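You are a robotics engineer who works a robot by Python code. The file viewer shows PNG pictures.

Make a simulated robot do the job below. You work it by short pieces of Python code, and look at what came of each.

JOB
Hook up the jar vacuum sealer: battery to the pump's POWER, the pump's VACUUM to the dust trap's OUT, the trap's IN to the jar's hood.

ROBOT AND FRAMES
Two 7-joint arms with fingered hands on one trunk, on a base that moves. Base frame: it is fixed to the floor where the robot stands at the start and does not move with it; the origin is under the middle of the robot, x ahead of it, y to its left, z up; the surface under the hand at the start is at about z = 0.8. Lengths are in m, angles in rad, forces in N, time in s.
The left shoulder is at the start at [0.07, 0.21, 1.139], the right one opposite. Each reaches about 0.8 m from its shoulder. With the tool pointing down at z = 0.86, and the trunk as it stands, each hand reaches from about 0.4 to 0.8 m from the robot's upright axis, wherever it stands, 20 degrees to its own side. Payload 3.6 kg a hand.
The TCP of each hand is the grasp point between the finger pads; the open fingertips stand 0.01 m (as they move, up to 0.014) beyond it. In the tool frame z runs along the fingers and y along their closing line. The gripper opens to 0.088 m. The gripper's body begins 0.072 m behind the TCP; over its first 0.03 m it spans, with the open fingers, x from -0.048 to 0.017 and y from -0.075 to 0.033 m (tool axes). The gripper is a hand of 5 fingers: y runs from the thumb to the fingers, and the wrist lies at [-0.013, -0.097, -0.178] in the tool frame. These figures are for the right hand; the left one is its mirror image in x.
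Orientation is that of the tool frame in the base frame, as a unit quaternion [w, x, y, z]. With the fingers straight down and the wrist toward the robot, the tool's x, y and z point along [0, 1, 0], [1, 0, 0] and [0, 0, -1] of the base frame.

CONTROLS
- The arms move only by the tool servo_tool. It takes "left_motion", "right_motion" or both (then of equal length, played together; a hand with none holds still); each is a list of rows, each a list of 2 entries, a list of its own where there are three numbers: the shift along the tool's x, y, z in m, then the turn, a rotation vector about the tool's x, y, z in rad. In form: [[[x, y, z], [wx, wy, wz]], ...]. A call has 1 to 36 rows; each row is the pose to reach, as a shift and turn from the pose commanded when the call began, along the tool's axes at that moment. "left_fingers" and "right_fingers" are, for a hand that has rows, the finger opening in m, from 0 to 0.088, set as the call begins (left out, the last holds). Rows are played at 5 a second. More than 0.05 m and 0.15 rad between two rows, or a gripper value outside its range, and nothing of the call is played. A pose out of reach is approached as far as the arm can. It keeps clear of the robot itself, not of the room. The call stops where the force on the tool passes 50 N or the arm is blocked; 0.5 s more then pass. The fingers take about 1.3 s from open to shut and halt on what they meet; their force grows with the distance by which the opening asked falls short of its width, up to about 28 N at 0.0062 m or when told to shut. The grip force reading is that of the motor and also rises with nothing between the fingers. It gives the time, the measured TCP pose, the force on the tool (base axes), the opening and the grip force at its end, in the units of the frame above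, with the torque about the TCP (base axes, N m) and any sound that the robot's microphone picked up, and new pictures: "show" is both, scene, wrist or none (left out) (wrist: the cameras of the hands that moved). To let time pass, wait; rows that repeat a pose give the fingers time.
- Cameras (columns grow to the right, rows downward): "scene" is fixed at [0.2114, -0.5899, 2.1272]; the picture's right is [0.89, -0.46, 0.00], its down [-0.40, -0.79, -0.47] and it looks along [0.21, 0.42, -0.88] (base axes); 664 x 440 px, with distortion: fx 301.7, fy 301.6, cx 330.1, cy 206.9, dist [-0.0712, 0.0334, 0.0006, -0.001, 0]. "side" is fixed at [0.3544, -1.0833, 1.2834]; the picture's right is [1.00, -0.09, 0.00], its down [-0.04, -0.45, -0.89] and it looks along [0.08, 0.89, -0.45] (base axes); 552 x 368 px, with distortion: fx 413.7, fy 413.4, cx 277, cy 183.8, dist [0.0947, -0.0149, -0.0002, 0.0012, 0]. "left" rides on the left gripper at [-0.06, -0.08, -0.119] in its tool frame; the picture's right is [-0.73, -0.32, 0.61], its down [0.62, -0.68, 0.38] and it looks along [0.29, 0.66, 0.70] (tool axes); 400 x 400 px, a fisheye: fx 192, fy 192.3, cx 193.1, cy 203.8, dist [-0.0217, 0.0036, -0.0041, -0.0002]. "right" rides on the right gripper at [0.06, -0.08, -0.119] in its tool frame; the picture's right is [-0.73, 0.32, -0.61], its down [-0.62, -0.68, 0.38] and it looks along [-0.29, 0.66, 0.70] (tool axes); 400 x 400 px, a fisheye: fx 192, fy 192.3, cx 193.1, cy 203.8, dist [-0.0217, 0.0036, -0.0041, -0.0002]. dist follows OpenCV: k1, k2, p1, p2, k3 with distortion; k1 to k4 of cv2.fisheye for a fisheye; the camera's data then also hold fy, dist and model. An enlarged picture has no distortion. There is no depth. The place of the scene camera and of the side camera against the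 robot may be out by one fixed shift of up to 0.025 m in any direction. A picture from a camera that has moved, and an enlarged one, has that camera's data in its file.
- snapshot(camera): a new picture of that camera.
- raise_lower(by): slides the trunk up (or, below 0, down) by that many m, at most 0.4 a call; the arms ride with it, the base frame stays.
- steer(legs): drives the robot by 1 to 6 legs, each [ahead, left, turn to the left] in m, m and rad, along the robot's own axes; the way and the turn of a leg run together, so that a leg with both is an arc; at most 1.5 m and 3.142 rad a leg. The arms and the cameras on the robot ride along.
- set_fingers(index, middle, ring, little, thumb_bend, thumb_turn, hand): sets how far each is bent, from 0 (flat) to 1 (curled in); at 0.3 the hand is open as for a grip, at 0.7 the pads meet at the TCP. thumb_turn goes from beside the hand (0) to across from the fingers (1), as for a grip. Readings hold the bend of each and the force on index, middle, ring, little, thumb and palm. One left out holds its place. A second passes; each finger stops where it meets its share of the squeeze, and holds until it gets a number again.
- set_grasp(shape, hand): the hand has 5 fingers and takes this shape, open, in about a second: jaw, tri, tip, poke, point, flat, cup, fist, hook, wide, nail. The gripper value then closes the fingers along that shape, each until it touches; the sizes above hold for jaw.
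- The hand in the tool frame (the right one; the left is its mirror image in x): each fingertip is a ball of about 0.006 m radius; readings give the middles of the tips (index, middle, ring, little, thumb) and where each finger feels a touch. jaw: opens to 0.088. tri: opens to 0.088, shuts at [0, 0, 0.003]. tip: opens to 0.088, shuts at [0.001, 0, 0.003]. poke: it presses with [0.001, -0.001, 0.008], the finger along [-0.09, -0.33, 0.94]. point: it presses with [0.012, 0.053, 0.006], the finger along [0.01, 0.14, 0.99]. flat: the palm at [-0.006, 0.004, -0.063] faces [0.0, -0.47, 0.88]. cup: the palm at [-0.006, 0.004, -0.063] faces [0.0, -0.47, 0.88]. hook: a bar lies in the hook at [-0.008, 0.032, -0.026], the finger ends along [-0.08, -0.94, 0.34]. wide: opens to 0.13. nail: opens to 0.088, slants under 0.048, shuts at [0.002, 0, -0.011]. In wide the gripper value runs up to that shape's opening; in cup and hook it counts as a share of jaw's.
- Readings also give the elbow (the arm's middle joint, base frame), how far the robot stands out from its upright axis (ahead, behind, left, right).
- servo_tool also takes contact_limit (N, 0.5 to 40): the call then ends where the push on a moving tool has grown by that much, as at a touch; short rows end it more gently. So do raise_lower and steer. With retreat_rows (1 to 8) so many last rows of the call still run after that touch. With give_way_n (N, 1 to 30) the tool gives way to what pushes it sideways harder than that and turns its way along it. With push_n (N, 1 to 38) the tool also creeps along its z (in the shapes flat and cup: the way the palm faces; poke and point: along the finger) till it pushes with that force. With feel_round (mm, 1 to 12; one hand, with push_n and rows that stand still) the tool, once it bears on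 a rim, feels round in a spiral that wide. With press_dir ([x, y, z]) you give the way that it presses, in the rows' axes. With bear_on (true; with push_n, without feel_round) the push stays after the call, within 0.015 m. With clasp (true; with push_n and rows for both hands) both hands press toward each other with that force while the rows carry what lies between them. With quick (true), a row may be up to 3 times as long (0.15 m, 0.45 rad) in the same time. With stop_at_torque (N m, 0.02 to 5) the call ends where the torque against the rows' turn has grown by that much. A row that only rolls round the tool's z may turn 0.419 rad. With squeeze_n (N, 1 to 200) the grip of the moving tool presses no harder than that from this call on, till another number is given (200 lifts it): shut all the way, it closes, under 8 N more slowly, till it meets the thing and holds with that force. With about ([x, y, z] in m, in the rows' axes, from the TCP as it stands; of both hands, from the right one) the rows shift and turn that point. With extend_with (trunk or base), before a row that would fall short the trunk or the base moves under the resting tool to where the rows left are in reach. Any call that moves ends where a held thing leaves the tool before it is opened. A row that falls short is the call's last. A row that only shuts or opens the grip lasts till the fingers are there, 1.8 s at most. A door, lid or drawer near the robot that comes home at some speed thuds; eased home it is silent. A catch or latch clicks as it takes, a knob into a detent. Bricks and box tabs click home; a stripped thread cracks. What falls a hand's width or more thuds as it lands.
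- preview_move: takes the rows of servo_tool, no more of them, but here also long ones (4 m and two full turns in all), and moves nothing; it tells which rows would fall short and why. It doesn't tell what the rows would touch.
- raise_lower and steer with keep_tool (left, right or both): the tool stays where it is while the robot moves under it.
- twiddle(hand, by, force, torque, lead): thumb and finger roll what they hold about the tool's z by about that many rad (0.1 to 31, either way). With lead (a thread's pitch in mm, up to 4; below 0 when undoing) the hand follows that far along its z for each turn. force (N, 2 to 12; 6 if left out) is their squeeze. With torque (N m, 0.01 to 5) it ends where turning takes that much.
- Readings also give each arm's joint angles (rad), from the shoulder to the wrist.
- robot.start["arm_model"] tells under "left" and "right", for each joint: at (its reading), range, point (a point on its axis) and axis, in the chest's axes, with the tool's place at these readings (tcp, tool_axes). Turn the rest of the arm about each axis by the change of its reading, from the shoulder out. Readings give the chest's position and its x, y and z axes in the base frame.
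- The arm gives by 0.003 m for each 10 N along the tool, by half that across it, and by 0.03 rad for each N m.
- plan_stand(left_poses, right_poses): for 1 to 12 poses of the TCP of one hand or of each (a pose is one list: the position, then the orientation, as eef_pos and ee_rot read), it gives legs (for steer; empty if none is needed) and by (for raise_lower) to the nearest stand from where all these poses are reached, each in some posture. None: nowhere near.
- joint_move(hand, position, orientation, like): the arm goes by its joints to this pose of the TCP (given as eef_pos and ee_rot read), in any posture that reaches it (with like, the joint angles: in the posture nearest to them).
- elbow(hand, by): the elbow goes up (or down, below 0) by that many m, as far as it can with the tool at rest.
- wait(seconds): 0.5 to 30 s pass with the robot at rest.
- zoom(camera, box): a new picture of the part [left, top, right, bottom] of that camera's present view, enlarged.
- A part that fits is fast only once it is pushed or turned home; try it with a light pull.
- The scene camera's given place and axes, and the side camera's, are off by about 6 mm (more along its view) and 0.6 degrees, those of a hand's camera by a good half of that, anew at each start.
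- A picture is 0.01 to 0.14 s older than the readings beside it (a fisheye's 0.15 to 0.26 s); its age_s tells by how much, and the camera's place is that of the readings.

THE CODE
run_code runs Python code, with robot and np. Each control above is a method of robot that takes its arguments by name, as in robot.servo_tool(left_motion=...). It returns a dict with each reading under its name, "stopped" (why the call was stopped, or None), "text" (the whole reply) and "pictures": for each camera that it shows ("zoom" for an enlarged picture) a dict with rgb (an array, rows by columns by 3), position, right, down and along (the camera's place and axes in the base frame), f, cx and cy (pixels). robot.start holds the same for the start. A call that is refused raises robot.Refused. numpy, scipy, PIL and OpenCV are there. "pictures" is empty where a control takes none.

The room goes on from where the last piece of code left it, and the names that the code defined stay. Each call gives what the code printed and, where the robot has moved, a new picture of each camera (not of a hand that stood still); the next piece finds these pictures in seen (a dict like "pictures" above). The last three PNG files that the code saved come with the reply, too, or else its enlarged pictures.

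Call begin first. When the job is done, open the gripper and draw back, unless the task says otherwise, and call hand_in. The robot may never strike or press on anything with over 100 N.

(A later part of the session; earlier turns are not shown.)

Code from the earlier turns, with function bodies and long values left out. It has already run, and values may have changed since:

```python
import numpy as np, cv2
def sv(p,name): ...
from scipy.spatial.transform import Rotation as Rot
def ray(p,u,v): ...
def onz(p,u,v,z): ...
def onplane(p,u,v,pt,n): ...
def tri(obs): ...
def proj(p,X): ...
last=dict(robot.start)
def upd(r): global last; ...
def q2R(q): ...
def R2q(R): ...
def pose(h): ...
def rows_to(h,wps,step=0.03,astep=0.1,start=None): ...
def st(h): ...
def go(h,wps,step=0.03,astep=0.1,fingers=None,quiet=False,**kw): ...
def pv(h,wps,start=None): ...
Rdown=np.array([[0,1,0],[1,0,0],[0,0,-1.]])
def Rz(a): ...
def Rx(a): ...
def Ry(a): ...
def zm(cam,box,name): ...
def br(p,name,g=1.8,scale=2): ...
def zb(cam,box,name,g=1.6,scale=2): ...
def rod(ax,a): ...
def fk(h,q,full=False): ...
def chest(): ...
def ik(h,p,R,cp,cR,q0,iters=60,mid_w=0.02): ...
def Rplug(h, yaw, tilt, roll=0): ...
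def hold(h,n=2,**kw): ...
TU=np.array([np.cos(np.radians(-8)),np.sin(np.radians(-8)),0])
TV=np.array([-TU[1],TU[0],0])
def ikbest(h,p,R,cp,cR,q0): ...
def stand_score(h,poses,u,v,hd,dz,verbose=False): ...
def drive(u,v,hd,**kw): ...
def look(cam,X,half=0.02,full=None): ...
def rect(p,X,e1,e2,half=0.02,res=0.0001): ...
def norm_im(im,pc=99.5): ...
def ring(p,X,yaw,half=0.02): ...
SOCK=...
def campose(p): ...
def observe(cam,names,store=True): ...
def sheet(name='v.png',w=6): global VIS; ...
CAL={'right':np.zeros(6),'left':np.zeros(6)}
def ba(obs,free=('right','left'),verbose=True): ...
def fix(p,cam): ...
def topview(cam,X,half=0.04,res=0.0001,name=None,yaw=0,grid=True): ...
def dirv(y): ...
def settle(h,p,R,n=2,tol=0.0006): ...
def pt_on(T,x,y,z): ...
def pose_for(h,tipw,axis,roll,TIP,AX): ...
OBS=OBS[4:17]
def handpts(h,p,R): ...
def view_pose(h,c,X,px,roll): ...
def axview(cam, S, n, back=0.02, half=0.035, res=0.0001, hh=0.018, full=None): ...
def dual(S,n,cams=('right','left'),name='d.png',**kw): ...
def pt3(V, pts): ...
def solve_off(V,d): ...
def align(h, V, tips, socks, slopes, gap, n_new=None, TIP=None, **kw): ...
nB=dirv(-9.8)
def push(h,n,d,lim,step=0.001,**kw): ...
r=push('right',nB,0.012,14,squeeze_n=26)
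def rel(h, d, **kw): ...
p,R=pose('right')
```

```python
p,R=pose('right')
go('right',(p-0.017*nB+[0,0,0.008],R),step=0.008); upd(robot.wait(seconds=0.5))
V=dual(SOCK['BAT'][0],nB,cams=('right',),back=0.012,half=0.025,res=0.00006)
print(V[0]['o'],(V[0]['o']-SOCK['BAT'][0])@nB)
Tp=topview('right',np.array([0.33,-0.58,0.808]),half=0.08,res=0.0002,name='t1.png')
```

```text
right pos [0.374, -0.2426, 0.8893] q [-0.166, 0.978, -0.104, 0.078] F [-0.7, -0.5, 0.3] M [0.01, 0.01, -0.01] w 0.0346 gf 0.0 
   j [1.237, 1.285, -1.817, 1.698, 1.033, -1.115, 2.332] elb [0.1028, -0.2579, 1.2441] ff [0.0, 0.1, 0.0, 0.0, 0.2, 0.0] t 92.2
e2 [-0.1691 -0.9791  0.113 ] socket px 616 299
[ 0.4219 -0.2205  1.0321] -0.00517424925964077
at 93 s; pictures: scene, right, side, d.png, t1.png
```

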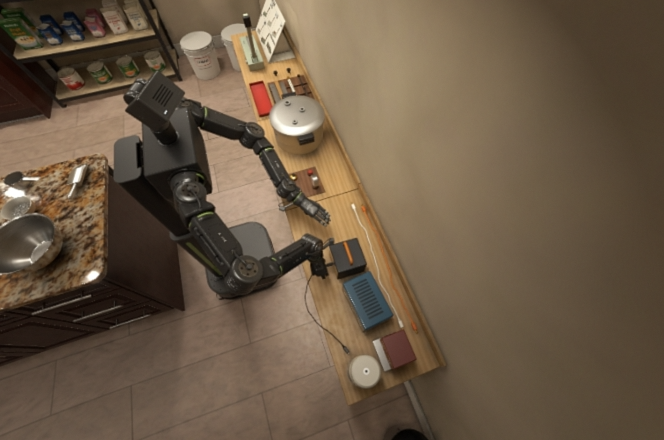

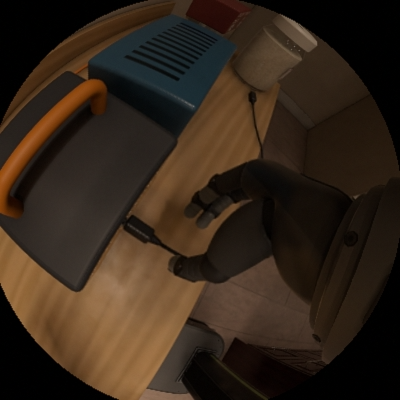

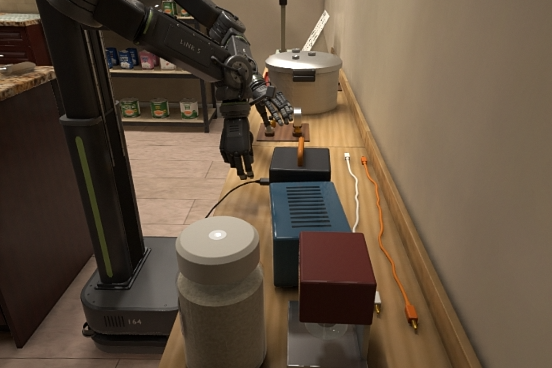

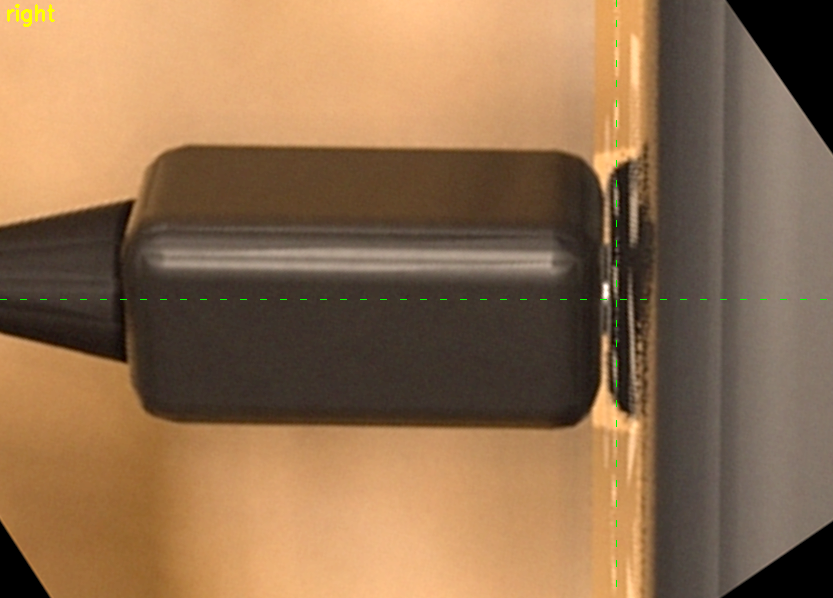

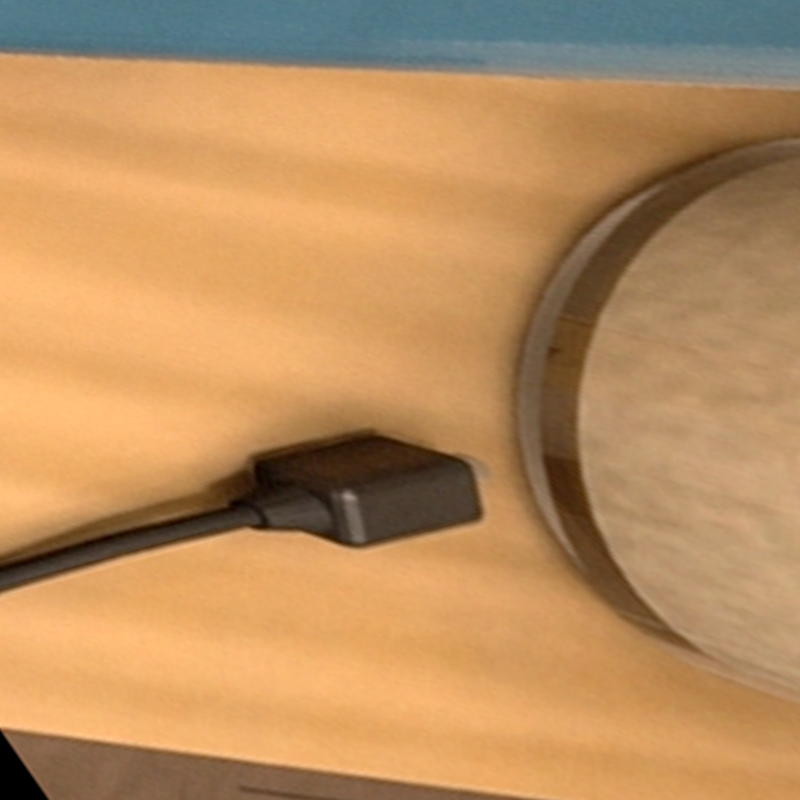

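```python
p,R=pose('left'); go('left',[(p+[0,0,0.10],R),((0.45,0.15,1.15),Rz(-8)@Rdown)],step=0.035,astep=0.1,quiet=True)
p,R=pose('right')
go('right',[(p+[-0.03,0,0.04],R),((0.29,-0.46,0.93),Rplug('right',5,10,25))],step=0.03); upd(robot.wait(seconds=0.5))
Tp=topview('right',np.array([0.315,-0.57,0.808]),half=0.05,res=0.000125,name='t1.png')
observe('right',['EXH','VAC','OUT']); VIS=[]
ps=look('scene',(0.30,-0.575,0.808),0.06); br(ps,'z2.png',1.3,1)
```

```text
right pos [0.2896, -0.4605, 0.9296] q [-0.221, 0.972, 0.024, 0.078] F [-0.2, 0.2, 0.2] M [0.01, -0.01, 0.03] w 0.0346 gf 0.2 
   j [1.133, 1.447, -1.698, 0.998, 1.772, -0.822, 0.969] elb [0.0509, -0.2649, 1.2605] ff [0.0, 0.1, 0.0, 0.1, 0.1, 0.0] t 99.5
14 right EXH [ 0.4061 -0.4478  0.8528] {'score': 0.8469, 'r': 0.0104, 'res': 0.2266} True
15 right VAC [ 0.4025 -0.5123  0.8547] {'score': 0.8674, 'r': 0.0103, 'res': 0.3208} True
16 right OUT [ 0.4334 -0.6265  0.9058] {'score': 0.7739, 'r': 0.0108, 'res': 0.2096} True
at 100 s; pictures: scene, right, left, side, t1.png, z2.png
```

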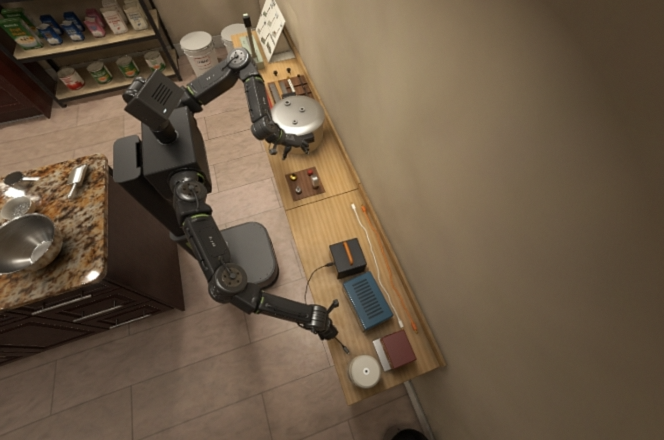

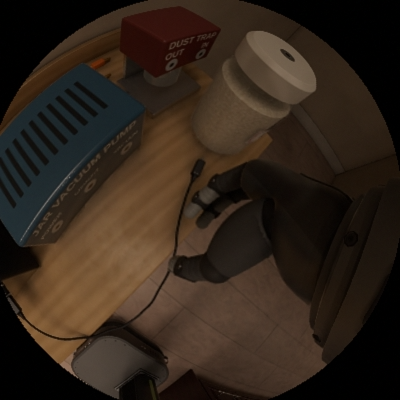

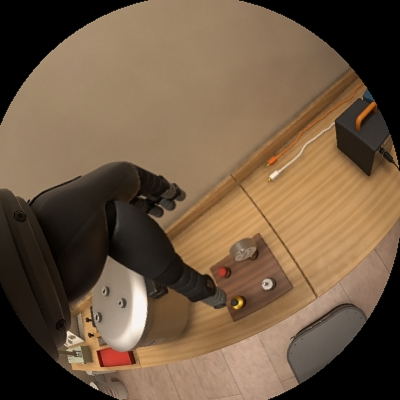

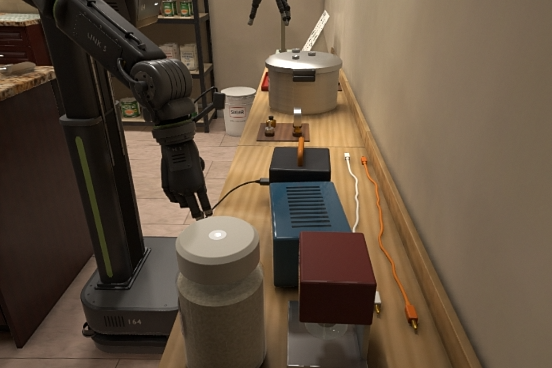

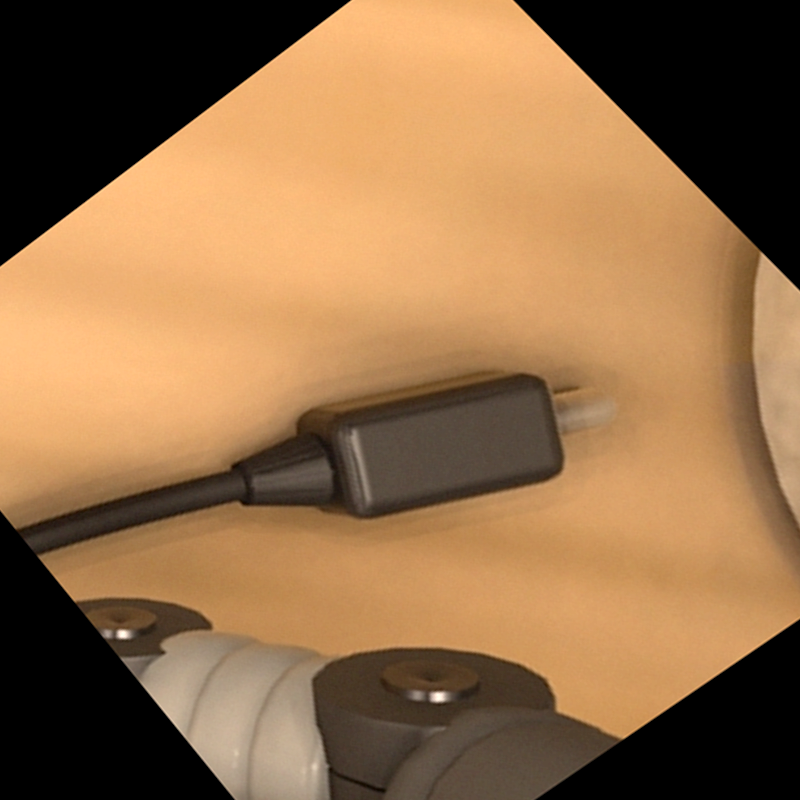

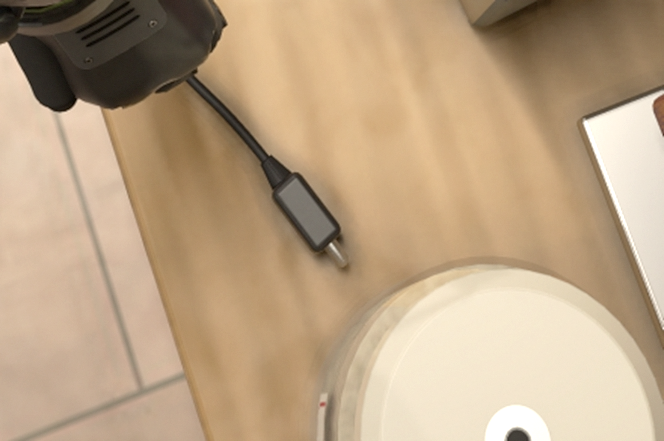

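```python
cal,P=ba([o for o in OBS if o['cam']=='right' and o['n']!='OUT'])
for v in(-0.55,-0.65,-0.75,-0.85):
  for hd in(-8,15):
    for dz in(0.12,0.2):
        poses=[((0.309,-0.572,0.81),Rplug('left',-78,15))]+[((0.37,-0.38,0.85),Rplug('left',-2.5,15,-ro)) for ro in(10,20,30)]
        print(v,hd,dz,stand_score('left',poses,-0.04,v,hd,dz).round(2),(-0.04*TU+v*TV)[:2])
F1=zb('scene',[200,330,480,440],'z1.png',g=1.3,scale=2)
pr=robot.snapshot(camera='right')['pictures']['right']; br(pr,'z2.png')
```

```text
right [ 0.0009  0.0014  0.0035 -0.0046  0.0027 -0.0001] sd [0.0023 0.0018 0.0024 0.0056 0.0051 0.0042]
BAT [ 0.4236 -0.2416  0.8512] sd [0.0016 0.0012 0.0025]
EXH [ 0.4042 -0.4481  0.848 ] sd [0.0022 0.0013 0.0047]
POW [ 0.4069 -0.3823  0.8474] sd [0.0017 0.0012 0.0021]
VAC [ 0.4012 -0.5137  0.8477] sd [0.0022 0.002  0.0045]
res [1.  1.3 1.2 1.2 0.4 0.4 0.2 0.5 0.4 1.1 0.6 0.9 0.5 0.8 0.9]
-0.55 -8 0.12 [ 0.03 -0.12 -0.02  0.09] [-0.1162 -0.5391]
-0.55 -8 0.2 [0.46 0.06 0.05 0.03] [-0.1162 -0.5391]
-0.55 15 0.12 [0.32 0.05 0.13 0.22] [-0.1162 -0.5391]
-0.55 15 0.2 [0.41 0.05 0.06 0.05] [-0.1162 -0.5391]
-0.65 -8 0.12 [0.21 0.04 0.16 0.3 ] [-0.1301 -0.6381]
-0.65 -8 0.2 [0.56 0.14 0.11 0.07] [-0.1301 -0.6381]
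-0.65 15 0.12 [0.42 0.18 0.29 0.41] [-0.1301 -0.6381]
-0.65 15 0.2 [0.53 0.25 0.36 0.49] [-0.1301 -0.6381]
-0.75 -8 0.12 [0.47 0.24 0.39 0.55] [-0.144  -0.7371]
-0.75 -8 0.2 [0.65 0.24 0.2  0.18] [-0.144  -0.7371]
-0.75 15 0.12 [0.59 0.34 0.45 0.54] [-0.144  -0.7371]
-0.75 15 0.2 [0.72 0.43 0.54 0.63] [-0.144  -0.7371]
-0.85 -8 0.12 [0.62 0.45 0.57 0.66] [-0.1579 -0.8362]
-0.85 -8 0.2 [0.89 0.53 0.71 0.81] [-0.1579 -0.8362]
-0.85 15 0.12 [0.79 0.46 0.54 0.58] [-0.1579 -0.8362]
-0.85 15 0.2 [0.94 0.58 0.66 0.45] [-0.1579 -0.8362]
at 100 s; pictures: z1.png, z2.png
```

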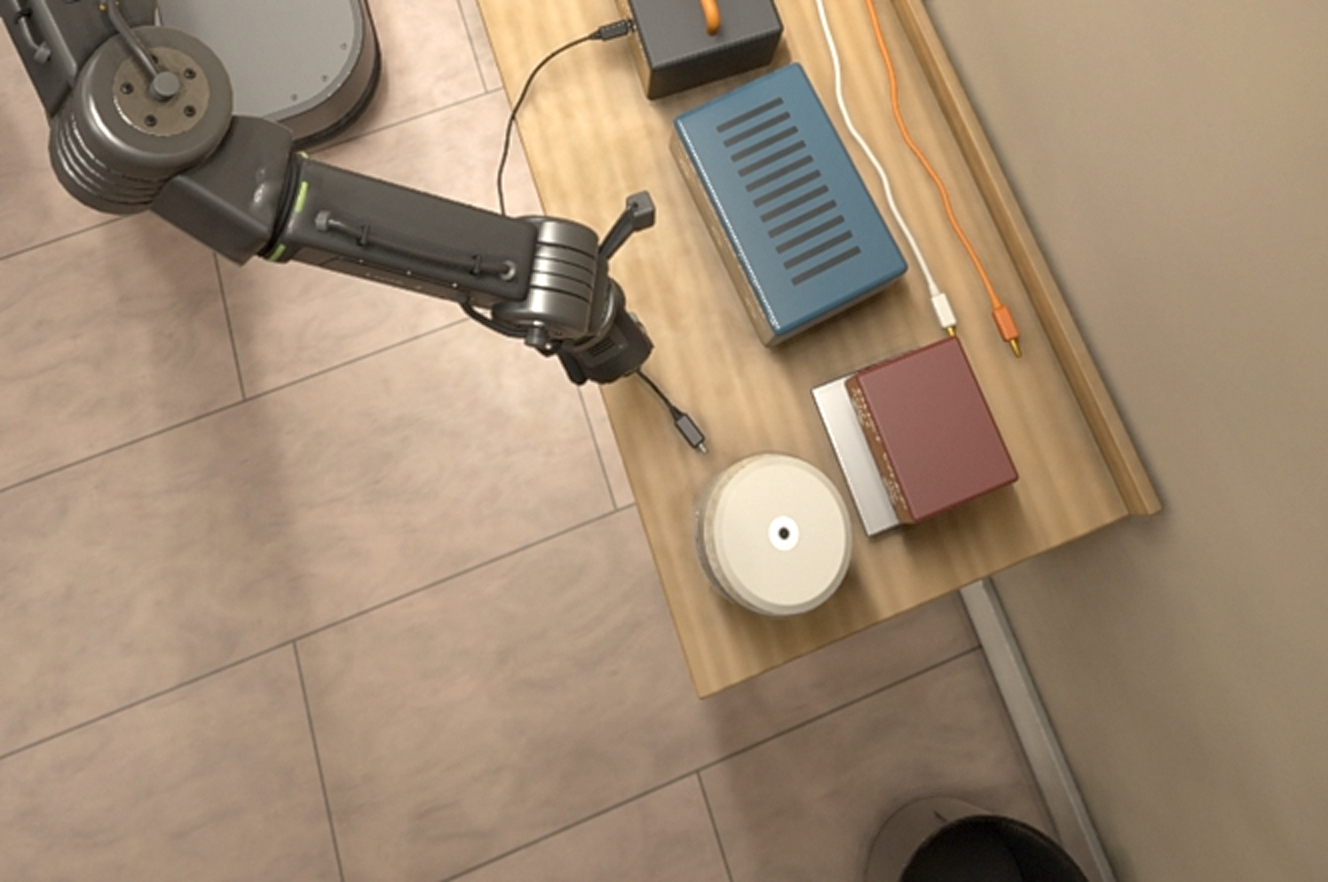

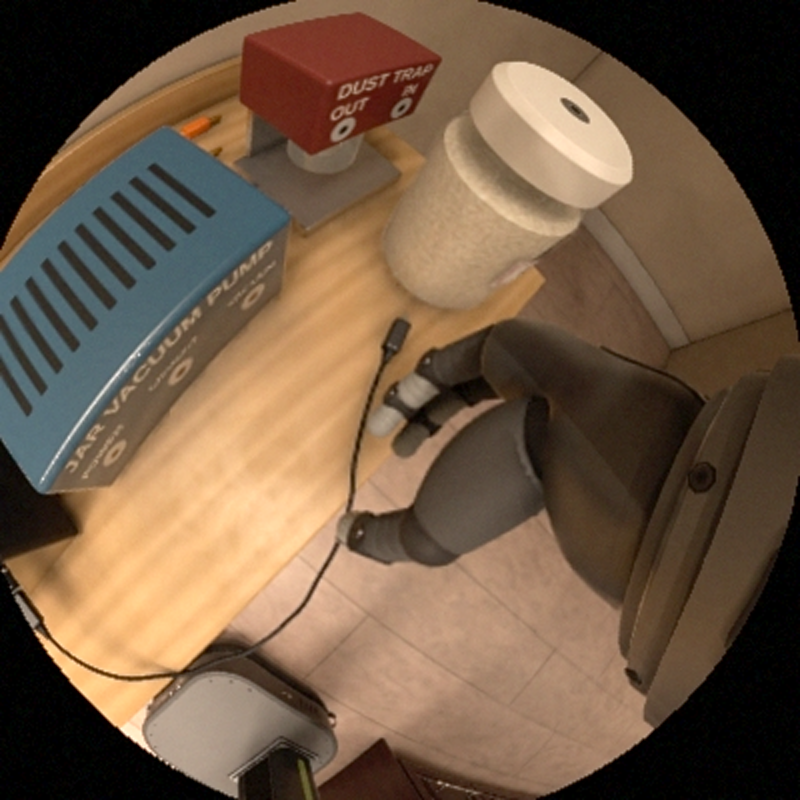

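```python
CAL['right']=cal['right']
for n in P: SOCK[n][0]=P[n]
# spheres (x,y,z,r) for the right hand in the tool frame, pinch nearly shut
HS=np.array([[0.007,0.018,0.002,0.007],[-0.007,0.018,0.002,0.007],[0,-0.018,0.002,0.007],[0.008,0.028,-0.02,0.009],[-0.008,0.028,-0.02,0.009],[-0.023,0.022,-0.03,0.009],[-0.038,0.018,-0.035,0.009],
 [0.008,0.022,-0.055,0.012],[-0.014,0.022,-0.055,0.012],[-0.036,0.018,-0.06,0.012],[0,-0.032,-0.025,0.01],[0,-0.04,-0.05,0.015],[-0.004,-0.045,-0.08,0.022],[-0.004,-0.005,-0.08,0.022],[-0.027,-0.005,-0.08,0.022],[-0.027,-0.045,-0.09,0.022],
 [-0.013,-0.045,-0.11,0.036],[-0.013,-0.07,-0.14,0.042],[-0.013,-0.097,-0.178,0.052],[0.066,-0.088,-0.127,0.021],[0.04,-0.09,-0.145,0.012]])
def spheres(h,p,R,pts=None):
    S=HS.copy()
    if h=='left': S[:,0]*=-1
    S[:,:3]=np.array(p)+S[:,:3]@R.T
    if pts is not None:
        ex=[np.r_[pts[5]+(pts[4]-pts[5])*t,0.042] for t in np.linspace(0.2,1,5)]+[np.r_[pts[3]+(pts[4]-pts[3])*t,0.058] for t in(0,0.5)]+[np.r_[pts[3]+(pts[2]-pts[3])*t,0.05] for t in(0.33,0.66,1)]
        S=np.vstack([S,ex])
    return S
def dbox(X,c,half,yaw):
    d=np.abs((X-np.array(c))@Rz(yaw))-np.array(half); return np.linalg.norm(np.maximum(d,0),axis=1)+np.minimum(d.max(1),0)
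def dcyl(X,c,r,z0,z1):
    d=np.c_[np.hypot(X[:,0]-c[0],X[:,1]-c[1])-r,np.abs(X[:,2]-(z0+z1)/2)-(z1-z0)/2]; return np.linalg.norm(np.maximum(d,0),axis=1)+np.minimum(d.max(1),0)
WORLD={'table':lambda X:dbox(X,0.53*TU+0.5*TV+[0,0,0.4],(0.2,1.21,0.401),-8),
 'wall':lambda X:0.735-X@TU,
 'rail':lambda X:dbox(X,0.72*TU+0.5*TV+[0,0,0.82],(0.012,1.21,0.022),-8),
 'bat':lambda X:dbox(X,(0.487,-0.252,0.86),(0.065,0.065,0.06),-9.8),
 'handle':lambda X:dbox(X,(0.487,-0.252,0.935),(0.007,0.05,0.022),-9.8),
 'pump':lambda X:dbox(X,(0.47,-0.451,0.85),(0.066,0.101,0.052),-2.5),
 'trap':lambda X:dbox(X,(0.474,-0.661,0.876),(0.046,0.056,0.076),-7),
 'jar':lambda X:dcyl(X,(0.323,-0.663),0.056,0.8,1.001),
 'gauge':lambda X:dbox(X,(0.46,0.2,0.86),(0.09,0.09,0.065),-8),
 'cooker':lambda X:dcyl(X,(0.55,0.53),0.17,0.8,1.03)}
def clear(S,skip=()):
    d={k:float((f(S[:,:3])-S[:,3]).min()) for k,f in WORLD.items() if k not in skip}
    k=min(d,key=d.get); return round(d[k],3),k
def clear2(S1,S2): return round(float((np.linalg.norm(S1[:,None,:3]-S2[None,:,:3],axis=2)-S1[:,None,3]-S2[None,:,3]).min()),3)
def armpts(h):
    cp,cR=chest(); return (cR@fk(h,last[h+'_joint angles'],True)[2].T).T+cp
def cur(h): return spheres(h,*pose(h),armpts(h))
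print(clear(spheres('left',(0.309,-0.572,0.812),Rplug('left',-78,15)),('table',)))
p,R=pose('right')
go('right',[(p+[-0.02,0.02,0.12],R),((0.33,-0.20,1.15),Rplug('right',45,10,10))],step=0.035)
print(clear(cur('right')),clear(cur('left')))
r=drive(-0.04,-0.76,10)
st('left'); st('right'); print(last['chest position'])
```

```text
(0.025, 'jar')
right pos [0.3298, -0.198, 1.1501] q [-0.114, 0.92, 0.373, 0.044] F [0.6, -0.3, -0.4] M [-0.02, 0.01, 0.02] w 0.0346 gf 0.1 
   j [1.311, 1.74, -1.145, 2.248, 1.326, -1.361, 1.262] elb [-0.026, -0.2623, 1.3075] ff [0.0, 0.1, 0.0, 0.0, 0.0, 0.1] t 103.0
(0.227, 'handle') (0.214, 'gauge')
drive None [-0.1492, -0.7395, 0.174] want [-0.1454 -0.747 ] 0.17453292519943295 [0.527, 0.267, 0.314, 0.586]
left pos [0.3141, -0.7058, 1.1481] q [0.001, 0.645, 0.764, 0.0] F [0.7, 0.0, 0.0] M [0.03, 0.02, -0.02] w 0.0877 gf 0.1 
   j [1.934, 0.241, -1.787, 1.962, 1.201, -1.419, 1.778] elb [0.1587, -0.4275, 1.3892] ff [0.1, 0.0, 0.0, 0.0, 0.2, 0.0] t 110.1
right pos [0.3052, -1.0724, 1.151] q [-0.121, 0.851, 0.51, 0.026] F [0.6, 0.2, 0.6] M [-0.01, 0.01, 0.01] w 0.0346 gf 0.0 
   j [1.311, 1.742, -1.147, 2.246, 1.328, -1.361, 1.26] elb [-0.0168, -1.2444, 1.3047] ff [0.0, 0.1, 0.1, 0.0, 0.0, 0.0] t 110.1
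[-0.1462, -0.7413, 1.2878]
at 110 s; pictures: scene, right, left, side
```

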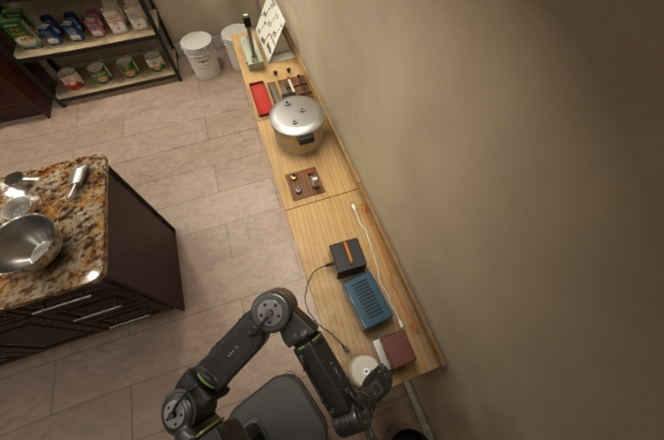

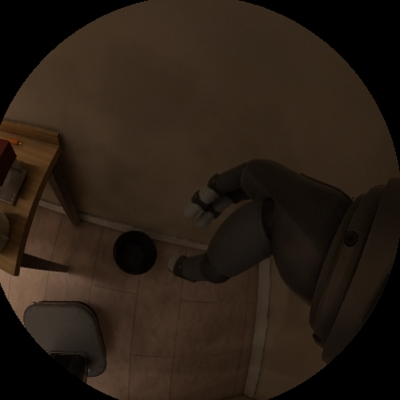

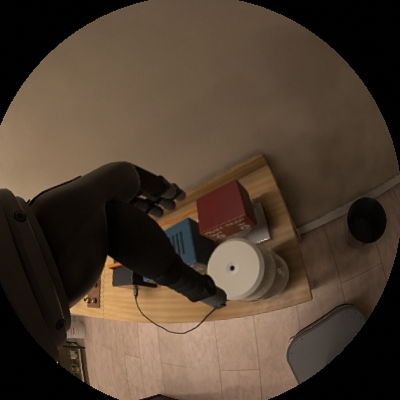

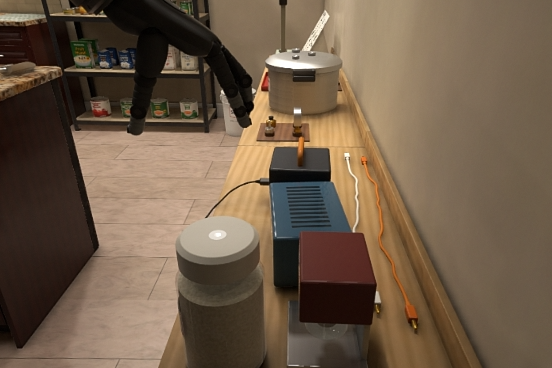

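```python
def observe(cam,names,store=True,half=0.024):
    full=robot.snapshot(camera=cam)['pictures'][cam]; out={}
    for n in names:
        X,yaw=SOCK[n]
        try:
            p=look(cam,X,half,full=fix(full,cam)); pf=fix(p,cam); Y,info,vis=ring(pf,X,yaw,half)
        except Exception as e:
            print(n,'fail',str(e)[:60]); continue
        o,Rc=campose(pf); d=Rc.T@(Y-o); d/=np.linalg.norm(d); o,Rc=campose(p)
        ok=info['score']>0.65 and info['res']<1.0
        cv2.putText(vis,'%d %s %s'%(len(OBS),n,ok),(5,25),0,0.8,(255,255,0),2); VIS.append(cv2.resize(vis,(200,200)))
        print(len(OBS),cam,n,Y,{k:round(v,4) for k,v in info.items()},ok)
        if ok and store: OBS.append(dict(cam=cam,n=n,o=o,R=Rc,d=d,t=last['time_s']))
        out[n]=(Y,p,ok)
    return out
def pathclear(h,wps,skip=(),start=None):
    if isinstance(wps,tuple): wps=[wps]
    p0,R0_=start or pose(h); best=(9,None); oth=cur('left' if h=='right' else 'right'); b2=9
    for s,w in rows_to(h,wps,0.01,0.05,start):
        S=spheres(h,p0+R0_@np.array(s),R0_@Rot.from_rotvec(w).as_matrix()); c=clear(S,skip)
        if c[0]<best[0]: best=c
        b2=min(b2,clear2(S,oth))
    return best,b2
def sgo(h,wps,minc=0.015,skip=(),**kw):
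    c,b2=pathclear(h,wps,skip)
    if c[0]<minc or b2<0.01: raise Exception('path clearance %s other arm %s'%(c,b2))
    r=go(h,wps,**kw)
    short=[l for l in r['text'].split('\n') if 'out of reach' in l or 'heard' in l]
    print('  clr',c,b2,'now',clear(cur(h),skip),short)
    if any('out of reach' in l for l in short): raise Exception('short')
    return r
upd(robot.set_grasp(shape='tri',hand='left'))
sgo('left',((0.27,-0.58,1.10),Rplug('left',-60,10,-10)),fingers=0.032); upd(robot.wait(seconds=0.5))
observe('left',['EXH','VAC','OUT','HOOD'])
views=[((0.29,-0.42,0.98),Rplug('left',-30,10,-20),['POW','EXH','VAC','OUT','HOOD']),
((0.31,-0.36,0.89),Rplug('left',-15,12,-30),['POW','EXH','VAC','OUT']),
((0.32,-0.40,0.89),Rplug('left',0,15,-15),['POW','EXH','VAC']),
((0.29,-0.42,0.90),Rplug('left',-55,5,0),['EXH','VAC','OUT']),
((0.30,-0.50,0.88),Rplug('left',-78,15,0),['VAC','EXH'])]
for p,R,names in views:
    sgo('left',(p,R),step=0.035,astep=0.11); upd(robot.wait(seconds=0.5))
    observe('left',names)
sheet()
```

```text
left pos [0.2689, -0.5813, 1.0978] q [0.032, 0.491, 0.862, -0.12] F [0.5, -0.3, 0.6] M [0.0, 0.03, 0.0] w 0.0325 gf 0.2 
   j [2.087, 0.614, -2.129, 2.257, 1.216, -1.168, 2.131] elb [0.0914, -0.3261, 1.4068] ff [0.0, 0.0, 0.0, 0.0, 0.1, 0.1] t 112.8
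  clr (0.095, 'jar') 0.189 now (0.092, 'jar') []
17 left EXH [ 0.4037 -0.4619  0.8502] {'score': 0.2083, 'r': 0.0103, 'res': 10.2773} False
17 left VAC [ 0.4013 -0.5095  0.8473] {'score': 0.7949, 'r': 0.0107, 'res': 0.4663} True
18 left OUT [ 0.4341 -0.621   0.9001] {'score': 0.7745, 'r': 0.0109, 'res': 0.3605} True
19 left HOOD [ 0.3163 -0.6476  0.9993] {'score': 0.3219, 'r': 0.0103, 'res': 6.2799} False
left pos [0.2924, -0.4169, 0.9816] q [0.036, 0.241, 0.951, -0.189] F [0.4, 0.5, 0.4] M [-0.04, -0.02, 0.02] w 0.0326 gf 0.0 
   j [1.801, 0.941, -2.218, 1.962, 1.147, -1.079, 2.119] elb [0.0377, -0.2578, 1.3126] ff [0.0, 0.0, 0.0, 0.0, 0.0, 0.0] t 115.3
  clr (0.088, 'jar') 0.326 now (0.116, 'pump') []
19 left POW [ 0.4071 -0.3766  0.8478] {'score': 0.7713, 'r': 0.0108, 'res': 0.3484} True
20 left EXH [ 0.4043 -0.4436  0.8486] {'score': 0.7827, 'r': 0.0108, 'res': 0.2796} True
21 left VAC [ 0.4013 -0.5102  0.8501] {'score': 0.7933, 'r': 0.0107, 'res': 0.2207} True
22 left OUT [ 0.4337 -0.6247  0.9037] {'score': 0.7422, 'r': 0.011, 'res': 0.2181} True
HOOD fail the op, or a key or number that it needs
left pos [0.3084, -0.3625, 0.89] q [0.066, 0.099, 0.956, -0.27] F [-0.9, 0.1, -0.1] M [-0.02, -0.02, -0.02] w 0.0326 gf 0.0 
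   j [1.497, 0.958, -2.11, 1.607, 1.274, -0.853, 2.073] elb [0.0323, -0.2543, 1.2582] ff [0.0, 0.0, 0.1, 0.0, 0.0, 0.0] t 117.2
  clr (0.07, 'table') 0.525 now (0.07, 'table') []
23 left POW [ 0.407  -0.3782  0.8454] {'score': 0.7506, 'r': 0.0109, 'res': 0.1941} True
24 left EXH [ 0.4043 -0.4453  0.8461] {'score': 0.7584, 'r': 0.0109, 'res': 0.2665} True
25 left VAC [ 0.4013 -0.5117  0.8476] {'score': 0.7696, 'r': 0.0108, 'res': 0.2617} True
OUT fail the op, or a key or number that it needs
left pos [0.3196, -0.3996, 0.8922] q [0.13, -0.019, 0.983, -0.131] F [0.3, 0.8, 0.8] M [0.0, -0.04, 0.0] w 0.0325 gf 0.0 
   j [1.443, 0.784, -2.072, 1.723, 0.915, -1.204, 2.747] elb [0.0794, -0.2856, 1.2431] ff [0.0, 0.0, 0.1, 0.1, 0.0, 0.0] t 119.0
  clr (0.07, 'table') 0.522 now (0.073, 'pump') []
26 left POW [ 0.407  -0.3782  0.846 ] {'score': 0.757, 'r': 0.0109, 'res': 0.317} True
27 left EXH [ 0.4043 -0.4457  0.8469] {'score': 0.7584, 'r': 0.0109, 'res': 0.222} True
28 left VAC [ 0.4012 -0.5124  0.8487] {'score': 0.8, 'r': 0.0108, 'res': 0.2891} True
left pos [0.2898, -0.4206, 0.8982] q [0.039, 0.46, 0.887, -0.019] F [-0.1, 0.2, -0.2] M [-0.01, -0.03, -0.01] w 0.0325 gf 0.0 
   j [1.464, 0.899, -2.173, 1.972, 0.44, -1.094, 2.077] elb [0.0486, -0.2636, 1.2468] ff [0.1, 0.0, 0.0, 0.0, 0.0, 0.0] t 122.0
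  clr (0.074, 'pump') 0.514 now (0.082, 'pump') []
29 left EXH [ 0.4043 -0.4448  0.8509] {'score': 0.8055, 'r': 0.0107, 'res': 0.1308} True
30 left VAC [ 0.4013 -0.5112  0.8516] {'score': 0.8131, 'r': 0.0106, 'res': 0.2193} True
31 left OUT [ 0.4341 -0.6212  0.9061] {'score': 0.425, 'r': 0.0088, 'res': 1.4936} False
left pos [0.3022, -0.4993, 0.881] q [0.1, 0.625, 0.77, -0.081] F [0.0, -0.4, -0.2] M [0.02, 0.02, 0.01] w 0.0325 gf 0.0 
   j [1.382, 0.845, -2.155, 1.909, 0.25, -0.726, 1.991] elb [0.0586, -0.273, 1.2252] ff [0.1, 0.0, 0.0, 0.0, 0.0, 0.1] t 124.1
  clr (0.065, 'pump') 0.494 now (0.063, 'pump') []
31 left VAC [ 0.4014 -0.5085  0.8493] {'score': 0.8121, 'r': 0.0107, 'res': 0.2608} True
32 left EXH [ 0.4044 -0.4416  0.8571] {'score': 0.3763, 'r': 0.0106, 'res': 7.4434} False
at 125 s; pictures: scene, left, side, v.png
```

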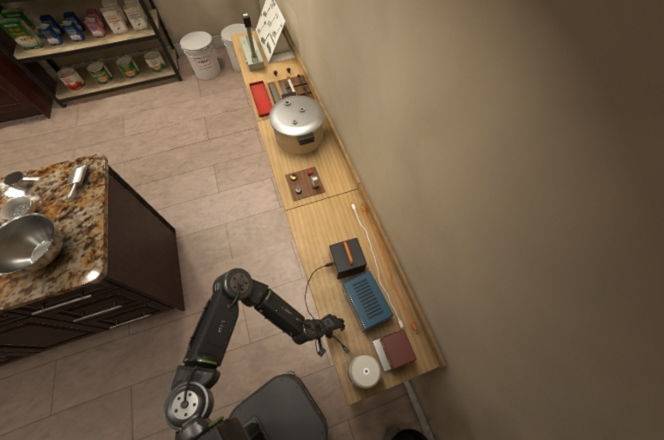

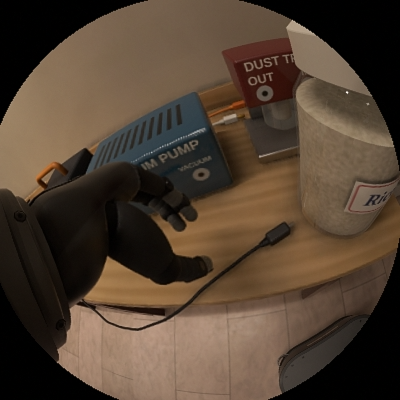

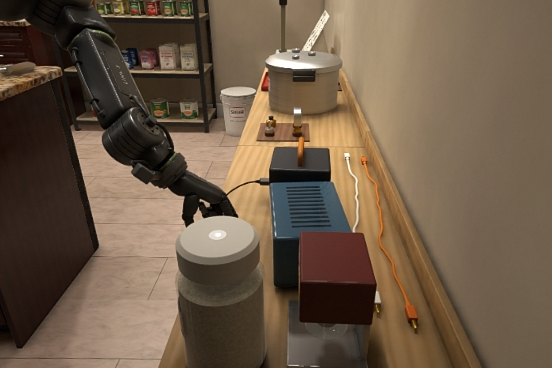

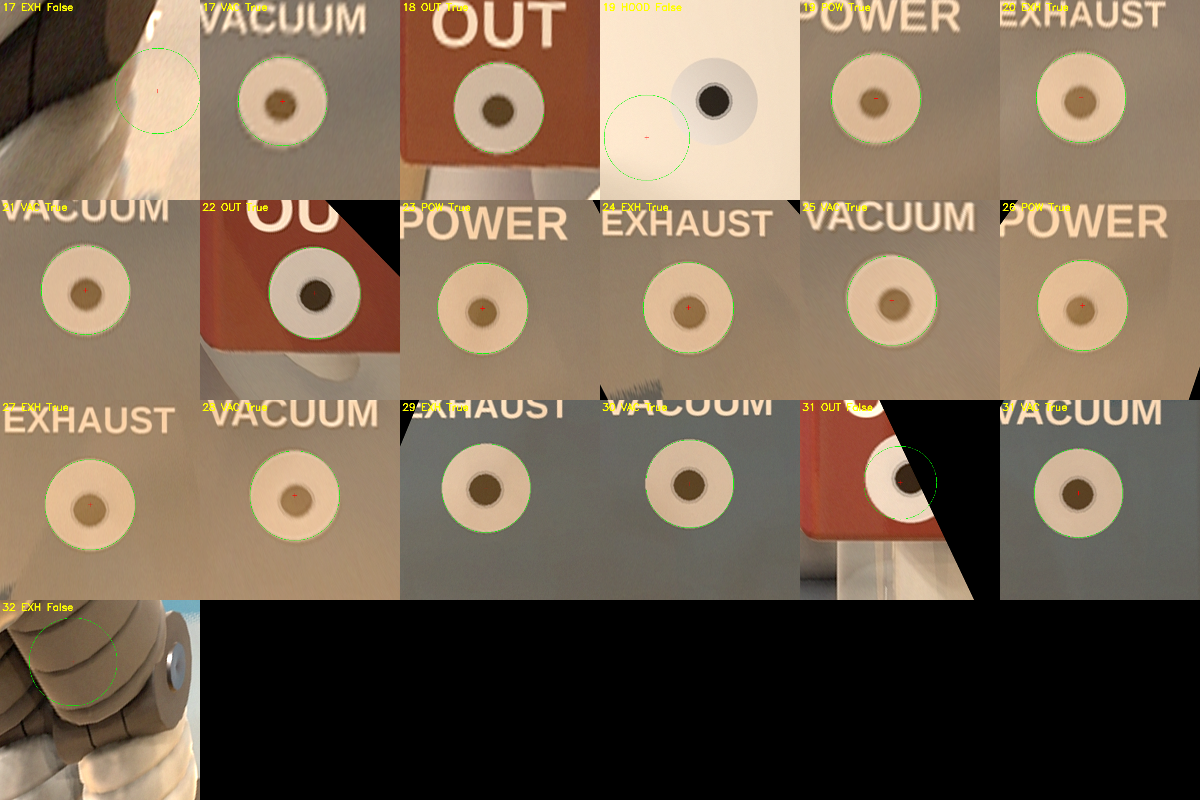

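```python
cal,P=ba(OBS)
CAL.update(cal)
for n in P: SOCK[n][0]=P[n]
C=np.array([0.3096,-0.5744,0.808])
T1=topview('left',C,name='t1.png')
yawp=-78; Rg=Rplug('left',yawp,15); G=C-0.0025*dirv(yawp)
sgo('left',[(G+[0,0.02,0.05],Rg),(G+[0,0,0.026],Rg)],step=0.015,skip=('table',)); settle('left',G+[0,0,0.026],Rg); upd(robot.wait(seconds=0.5))
T2=topview('left',C,name='t2.png')
```

```text
right [-0.0001  0.0023  0.0044 -0.002   0.0025  0.0001] sd [0.0013 0.0013 0.0013 0.0047 0.0048 0.0037]
left [0.0039 0.0008 0.0029 0.0026 0.001  0.0098] sd [0.0013 0.0012 0.0015 0.0036 0.0038 0.005 ]
BAT [ 0.4238 -0.2412  0.8502] sd [0.0007 0.0008 0.001 ]
EXH [ 0.4046 -0.4472  0.8469] sd [0.0009 0.0006 0.0017]
OUT [ 0.4303 -0.6248  0.9027] sd [0.0014 0.0013 0.0021]
POW [ 0.4074 -0.3813  0.847 ] sd [0.0007 0.0006 0.0013]
VAC [ 0.4016 -0.513   0.8465] sd [0.001  0.0007 0.0016]
res [0.9 1.5 1.4 1.3 0.2 0.1 0.2 0.5 0.3 1.  0.7 1.4 0.7 0.1 0.7 0.6 0.6 0.4 0.2 0.6 0.3 0.2 0.8 0.4 0.9 0.8 1.  0.7 0.7 0.1 0.4 1.2]
left pos [0.3072, -0.5724, 0.8342] q [0.1, 0.624, 0.771, -0.081] F [-0.3, 0.9, -0.1] M [0.0, -0.01, 0.01] w 0.0325 gf 0.1 
   j [1.204, 0.614, -2.075, 1.766, 0.176, -0.836, 2.086] elb [0.0961, -0.3255, 1.1794] ff [0.0, 0.1, 0.0, 0.0, 0.1, 0.1] t 126.4
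  clr (0.025, 'jar') 0.451 now (0.024, 'jar') []
at 128 s; pictures: scene, left, side, t1.png, t2.png
```

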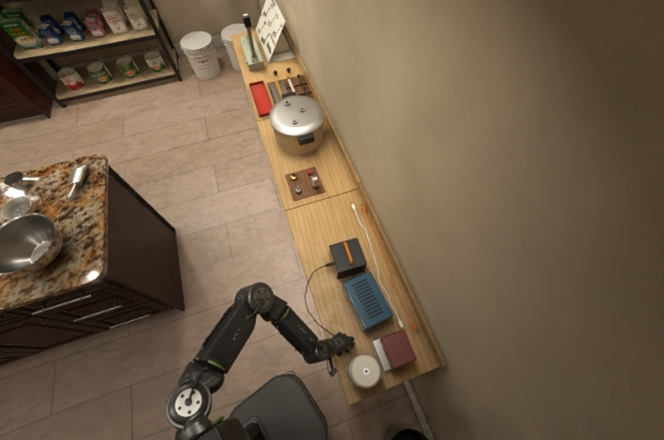

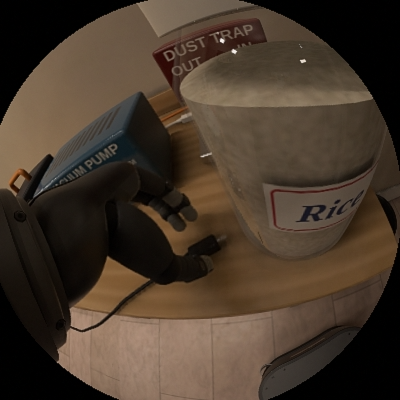

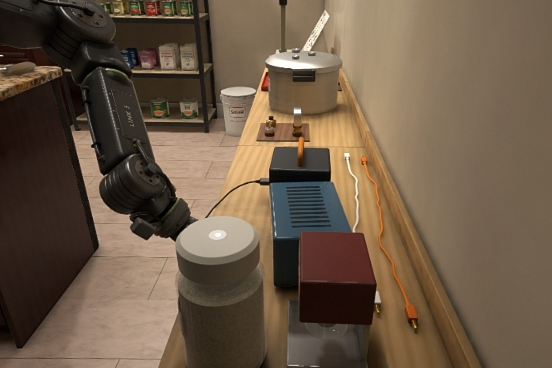

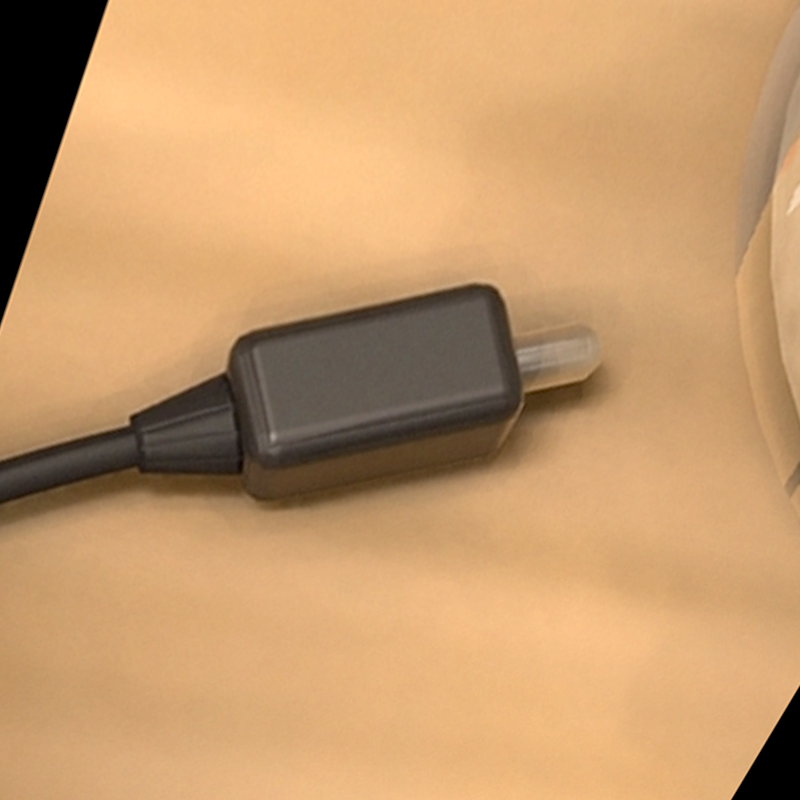

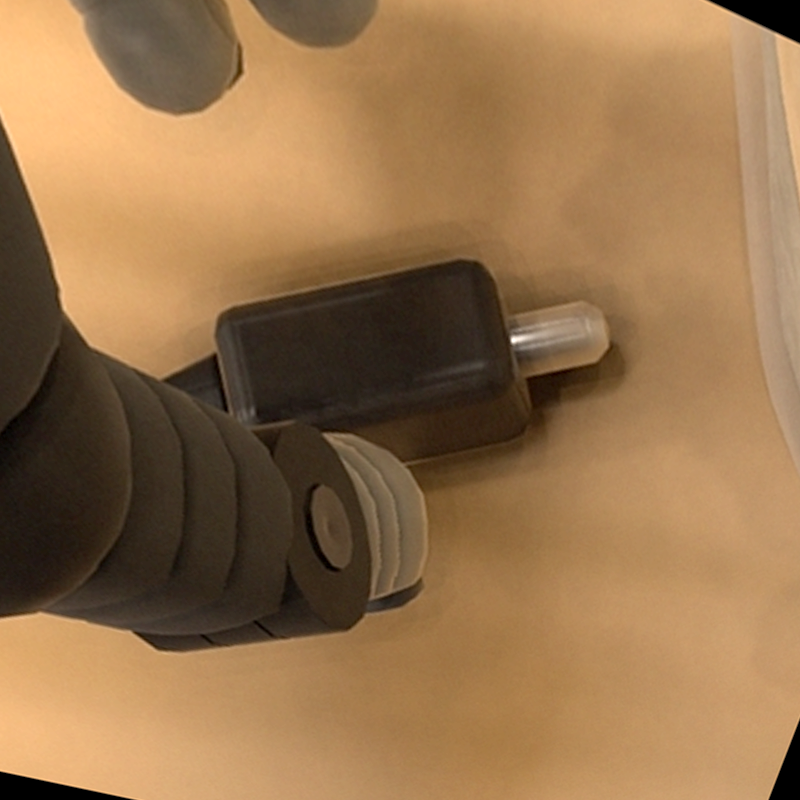

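```python
C=np.array([0.311,-0.572,0.808]); yawp=-78.5; Rg=Rplug('left',yawp,13); G=C-0.002*dirv(yawp)
settle('left',G+[0,0,0.02],Rg)
r=go('left',(G+[0,0,-0.003],Rg),step=0.002,contact_limit=2.5)
print(last['left_fingertips'])
T4=topview('left',C,name='t2.png',yaw=yawp+90)
```

```text
STOPPED stopped in row 11 (left hand): the force on the tool changed by as much as was asked; the commanded pose now lies on the row's line, as far along as the tool got
left pos [0.3107, -0.5711, 0.8118] q [0.087, 0.629, 0.77, -0.072] F [0.1, 0.3, 0.0] M [0.03, 0.0, -0.01] w 0.0325 gf 0.0 
   j [1.175, 0.569, -2.089, 1.688, 0.166, -0.822, 2.08] elb [0.1007, -0.338, 1.1698] ff [0.1, 0.4, 0.1, 0.0, 0.1, 0.0] t 132.1
[[-0.0066, 0.0224, 0.003], [0.0072, 0.0217, 0.0029], [0.0216, -0.0063, -0.0467], [0.03, -0.0068, -0.0521], [-0.001, -0.0227, 0.0018]]
at 132 s; pictures: scene, left, side, t2.png
```

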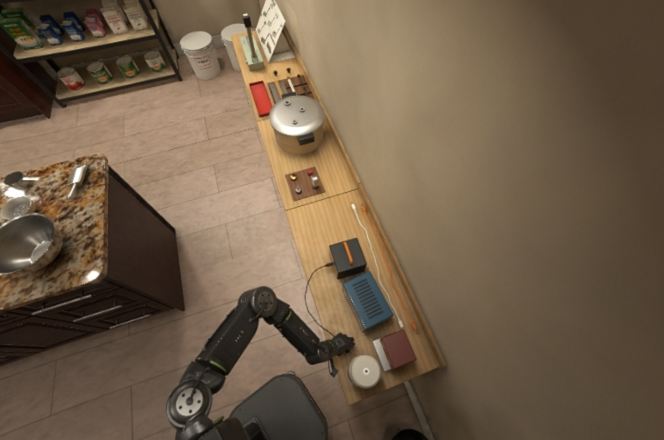

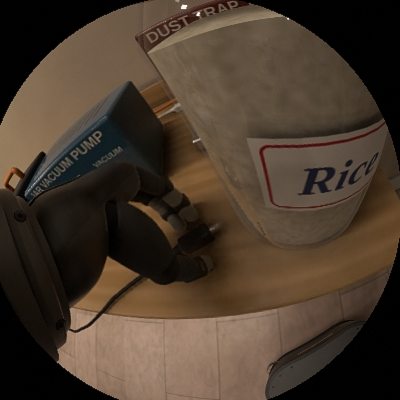

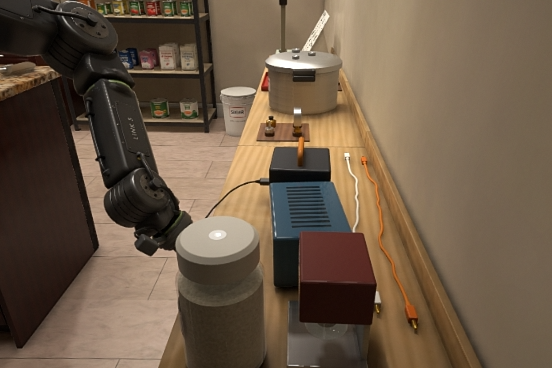

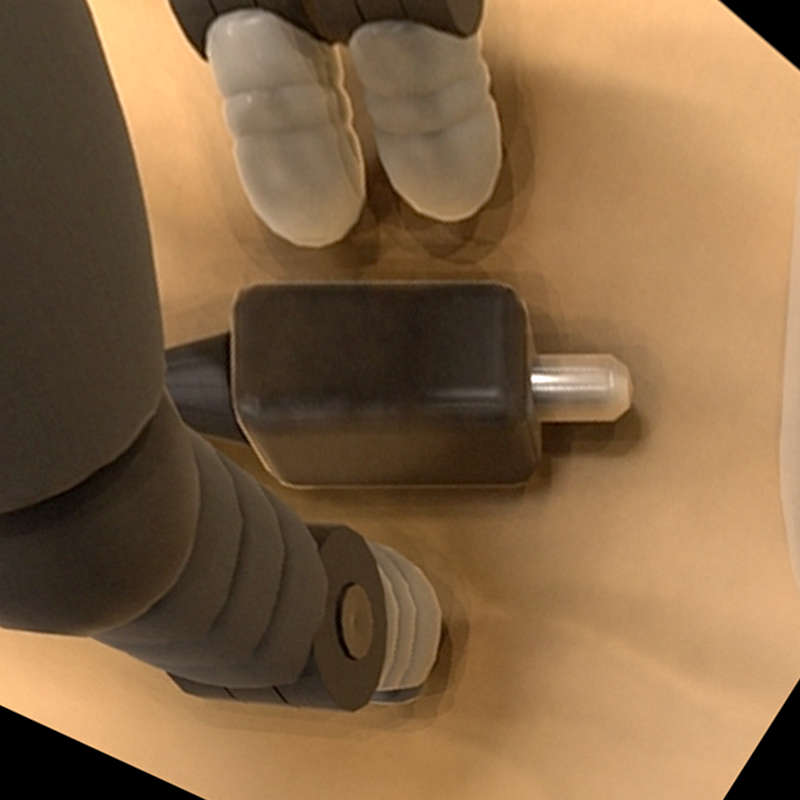

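```python
rel('left',-0.001*dirv(yawp)+[0,0,0.0002])
hold('left',6,fingers=0.0,squeeze_n=20); st('left'); print(last['left_fingertips'])
T4=topview('left',C,name='t1.png',yaw=yawp+90)
pg,Rg_=pose('left')
go('left',[(pg+[0,0,0.012],Rg_),(pg+[0,0.02,0.04],Rg_)],step=0.008); upd(robot.wait(seconds=0.5))
p,R=pose('left'); print(last['left_fingertips'])
T5=topview('left',C+p-pg,name='t2.png',yaw=yawp+90)
```

```text
rel moved [-0.0011  0.0008  0.0002] F [0.6, -0.5, -0.3] None []
left pos [0.3097, -0.5704, 0.8121] q [0.087, 0.629, 0.77, -0.072] F [0.5, 0.8, -0.8] M [-0.02, -0.02, 0.01] w 0.0081 gf 19.8 
   j [1.175, 0.574, -2.089, 1.691, 0.166, -0.822, 2.079] elb [0.1003, -0.3332, 1.1675] ff [7.4, 12.4, 0.1, 0.0, 19.9, 0.0] t 135.2
[[-0.0083, 0.0105, 0.0029], [0.0032, 0.0099, 0.003], [0.0209, -0.0062, -0.0527], [0.0293, -0.007, -0.057], [-0.0009, -0.0109, 0.0022]]
left pos [0.309, -0.5483, 0.8519] q [0.087, 0.629, 0.77, -0.072] F [-0.5, 0.5, -0.6] M [-0.01, 0.03, 0.03] w 0.0081 gf 19.7 
   j [1.264, 0.675, -2.084, 1.819, 0.236, -0.836, 2.009] elb [0.0926, -0.3105, 1.1953] ff [7.9, 12.4, 0.1, 0.1, 20.3, 0.1] t 137.4
[[-0.0081, 0.0091, 0.002], [0.0065, 0.0108, 0.0031], [0.0207, -0.0042, -0.0544], [0.0312, -0.0052, -0.0598], [0.0027, -0.0116, 0.0023]]
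at 139 s; pictures: scene, left, side, t1.png, t2.png
```

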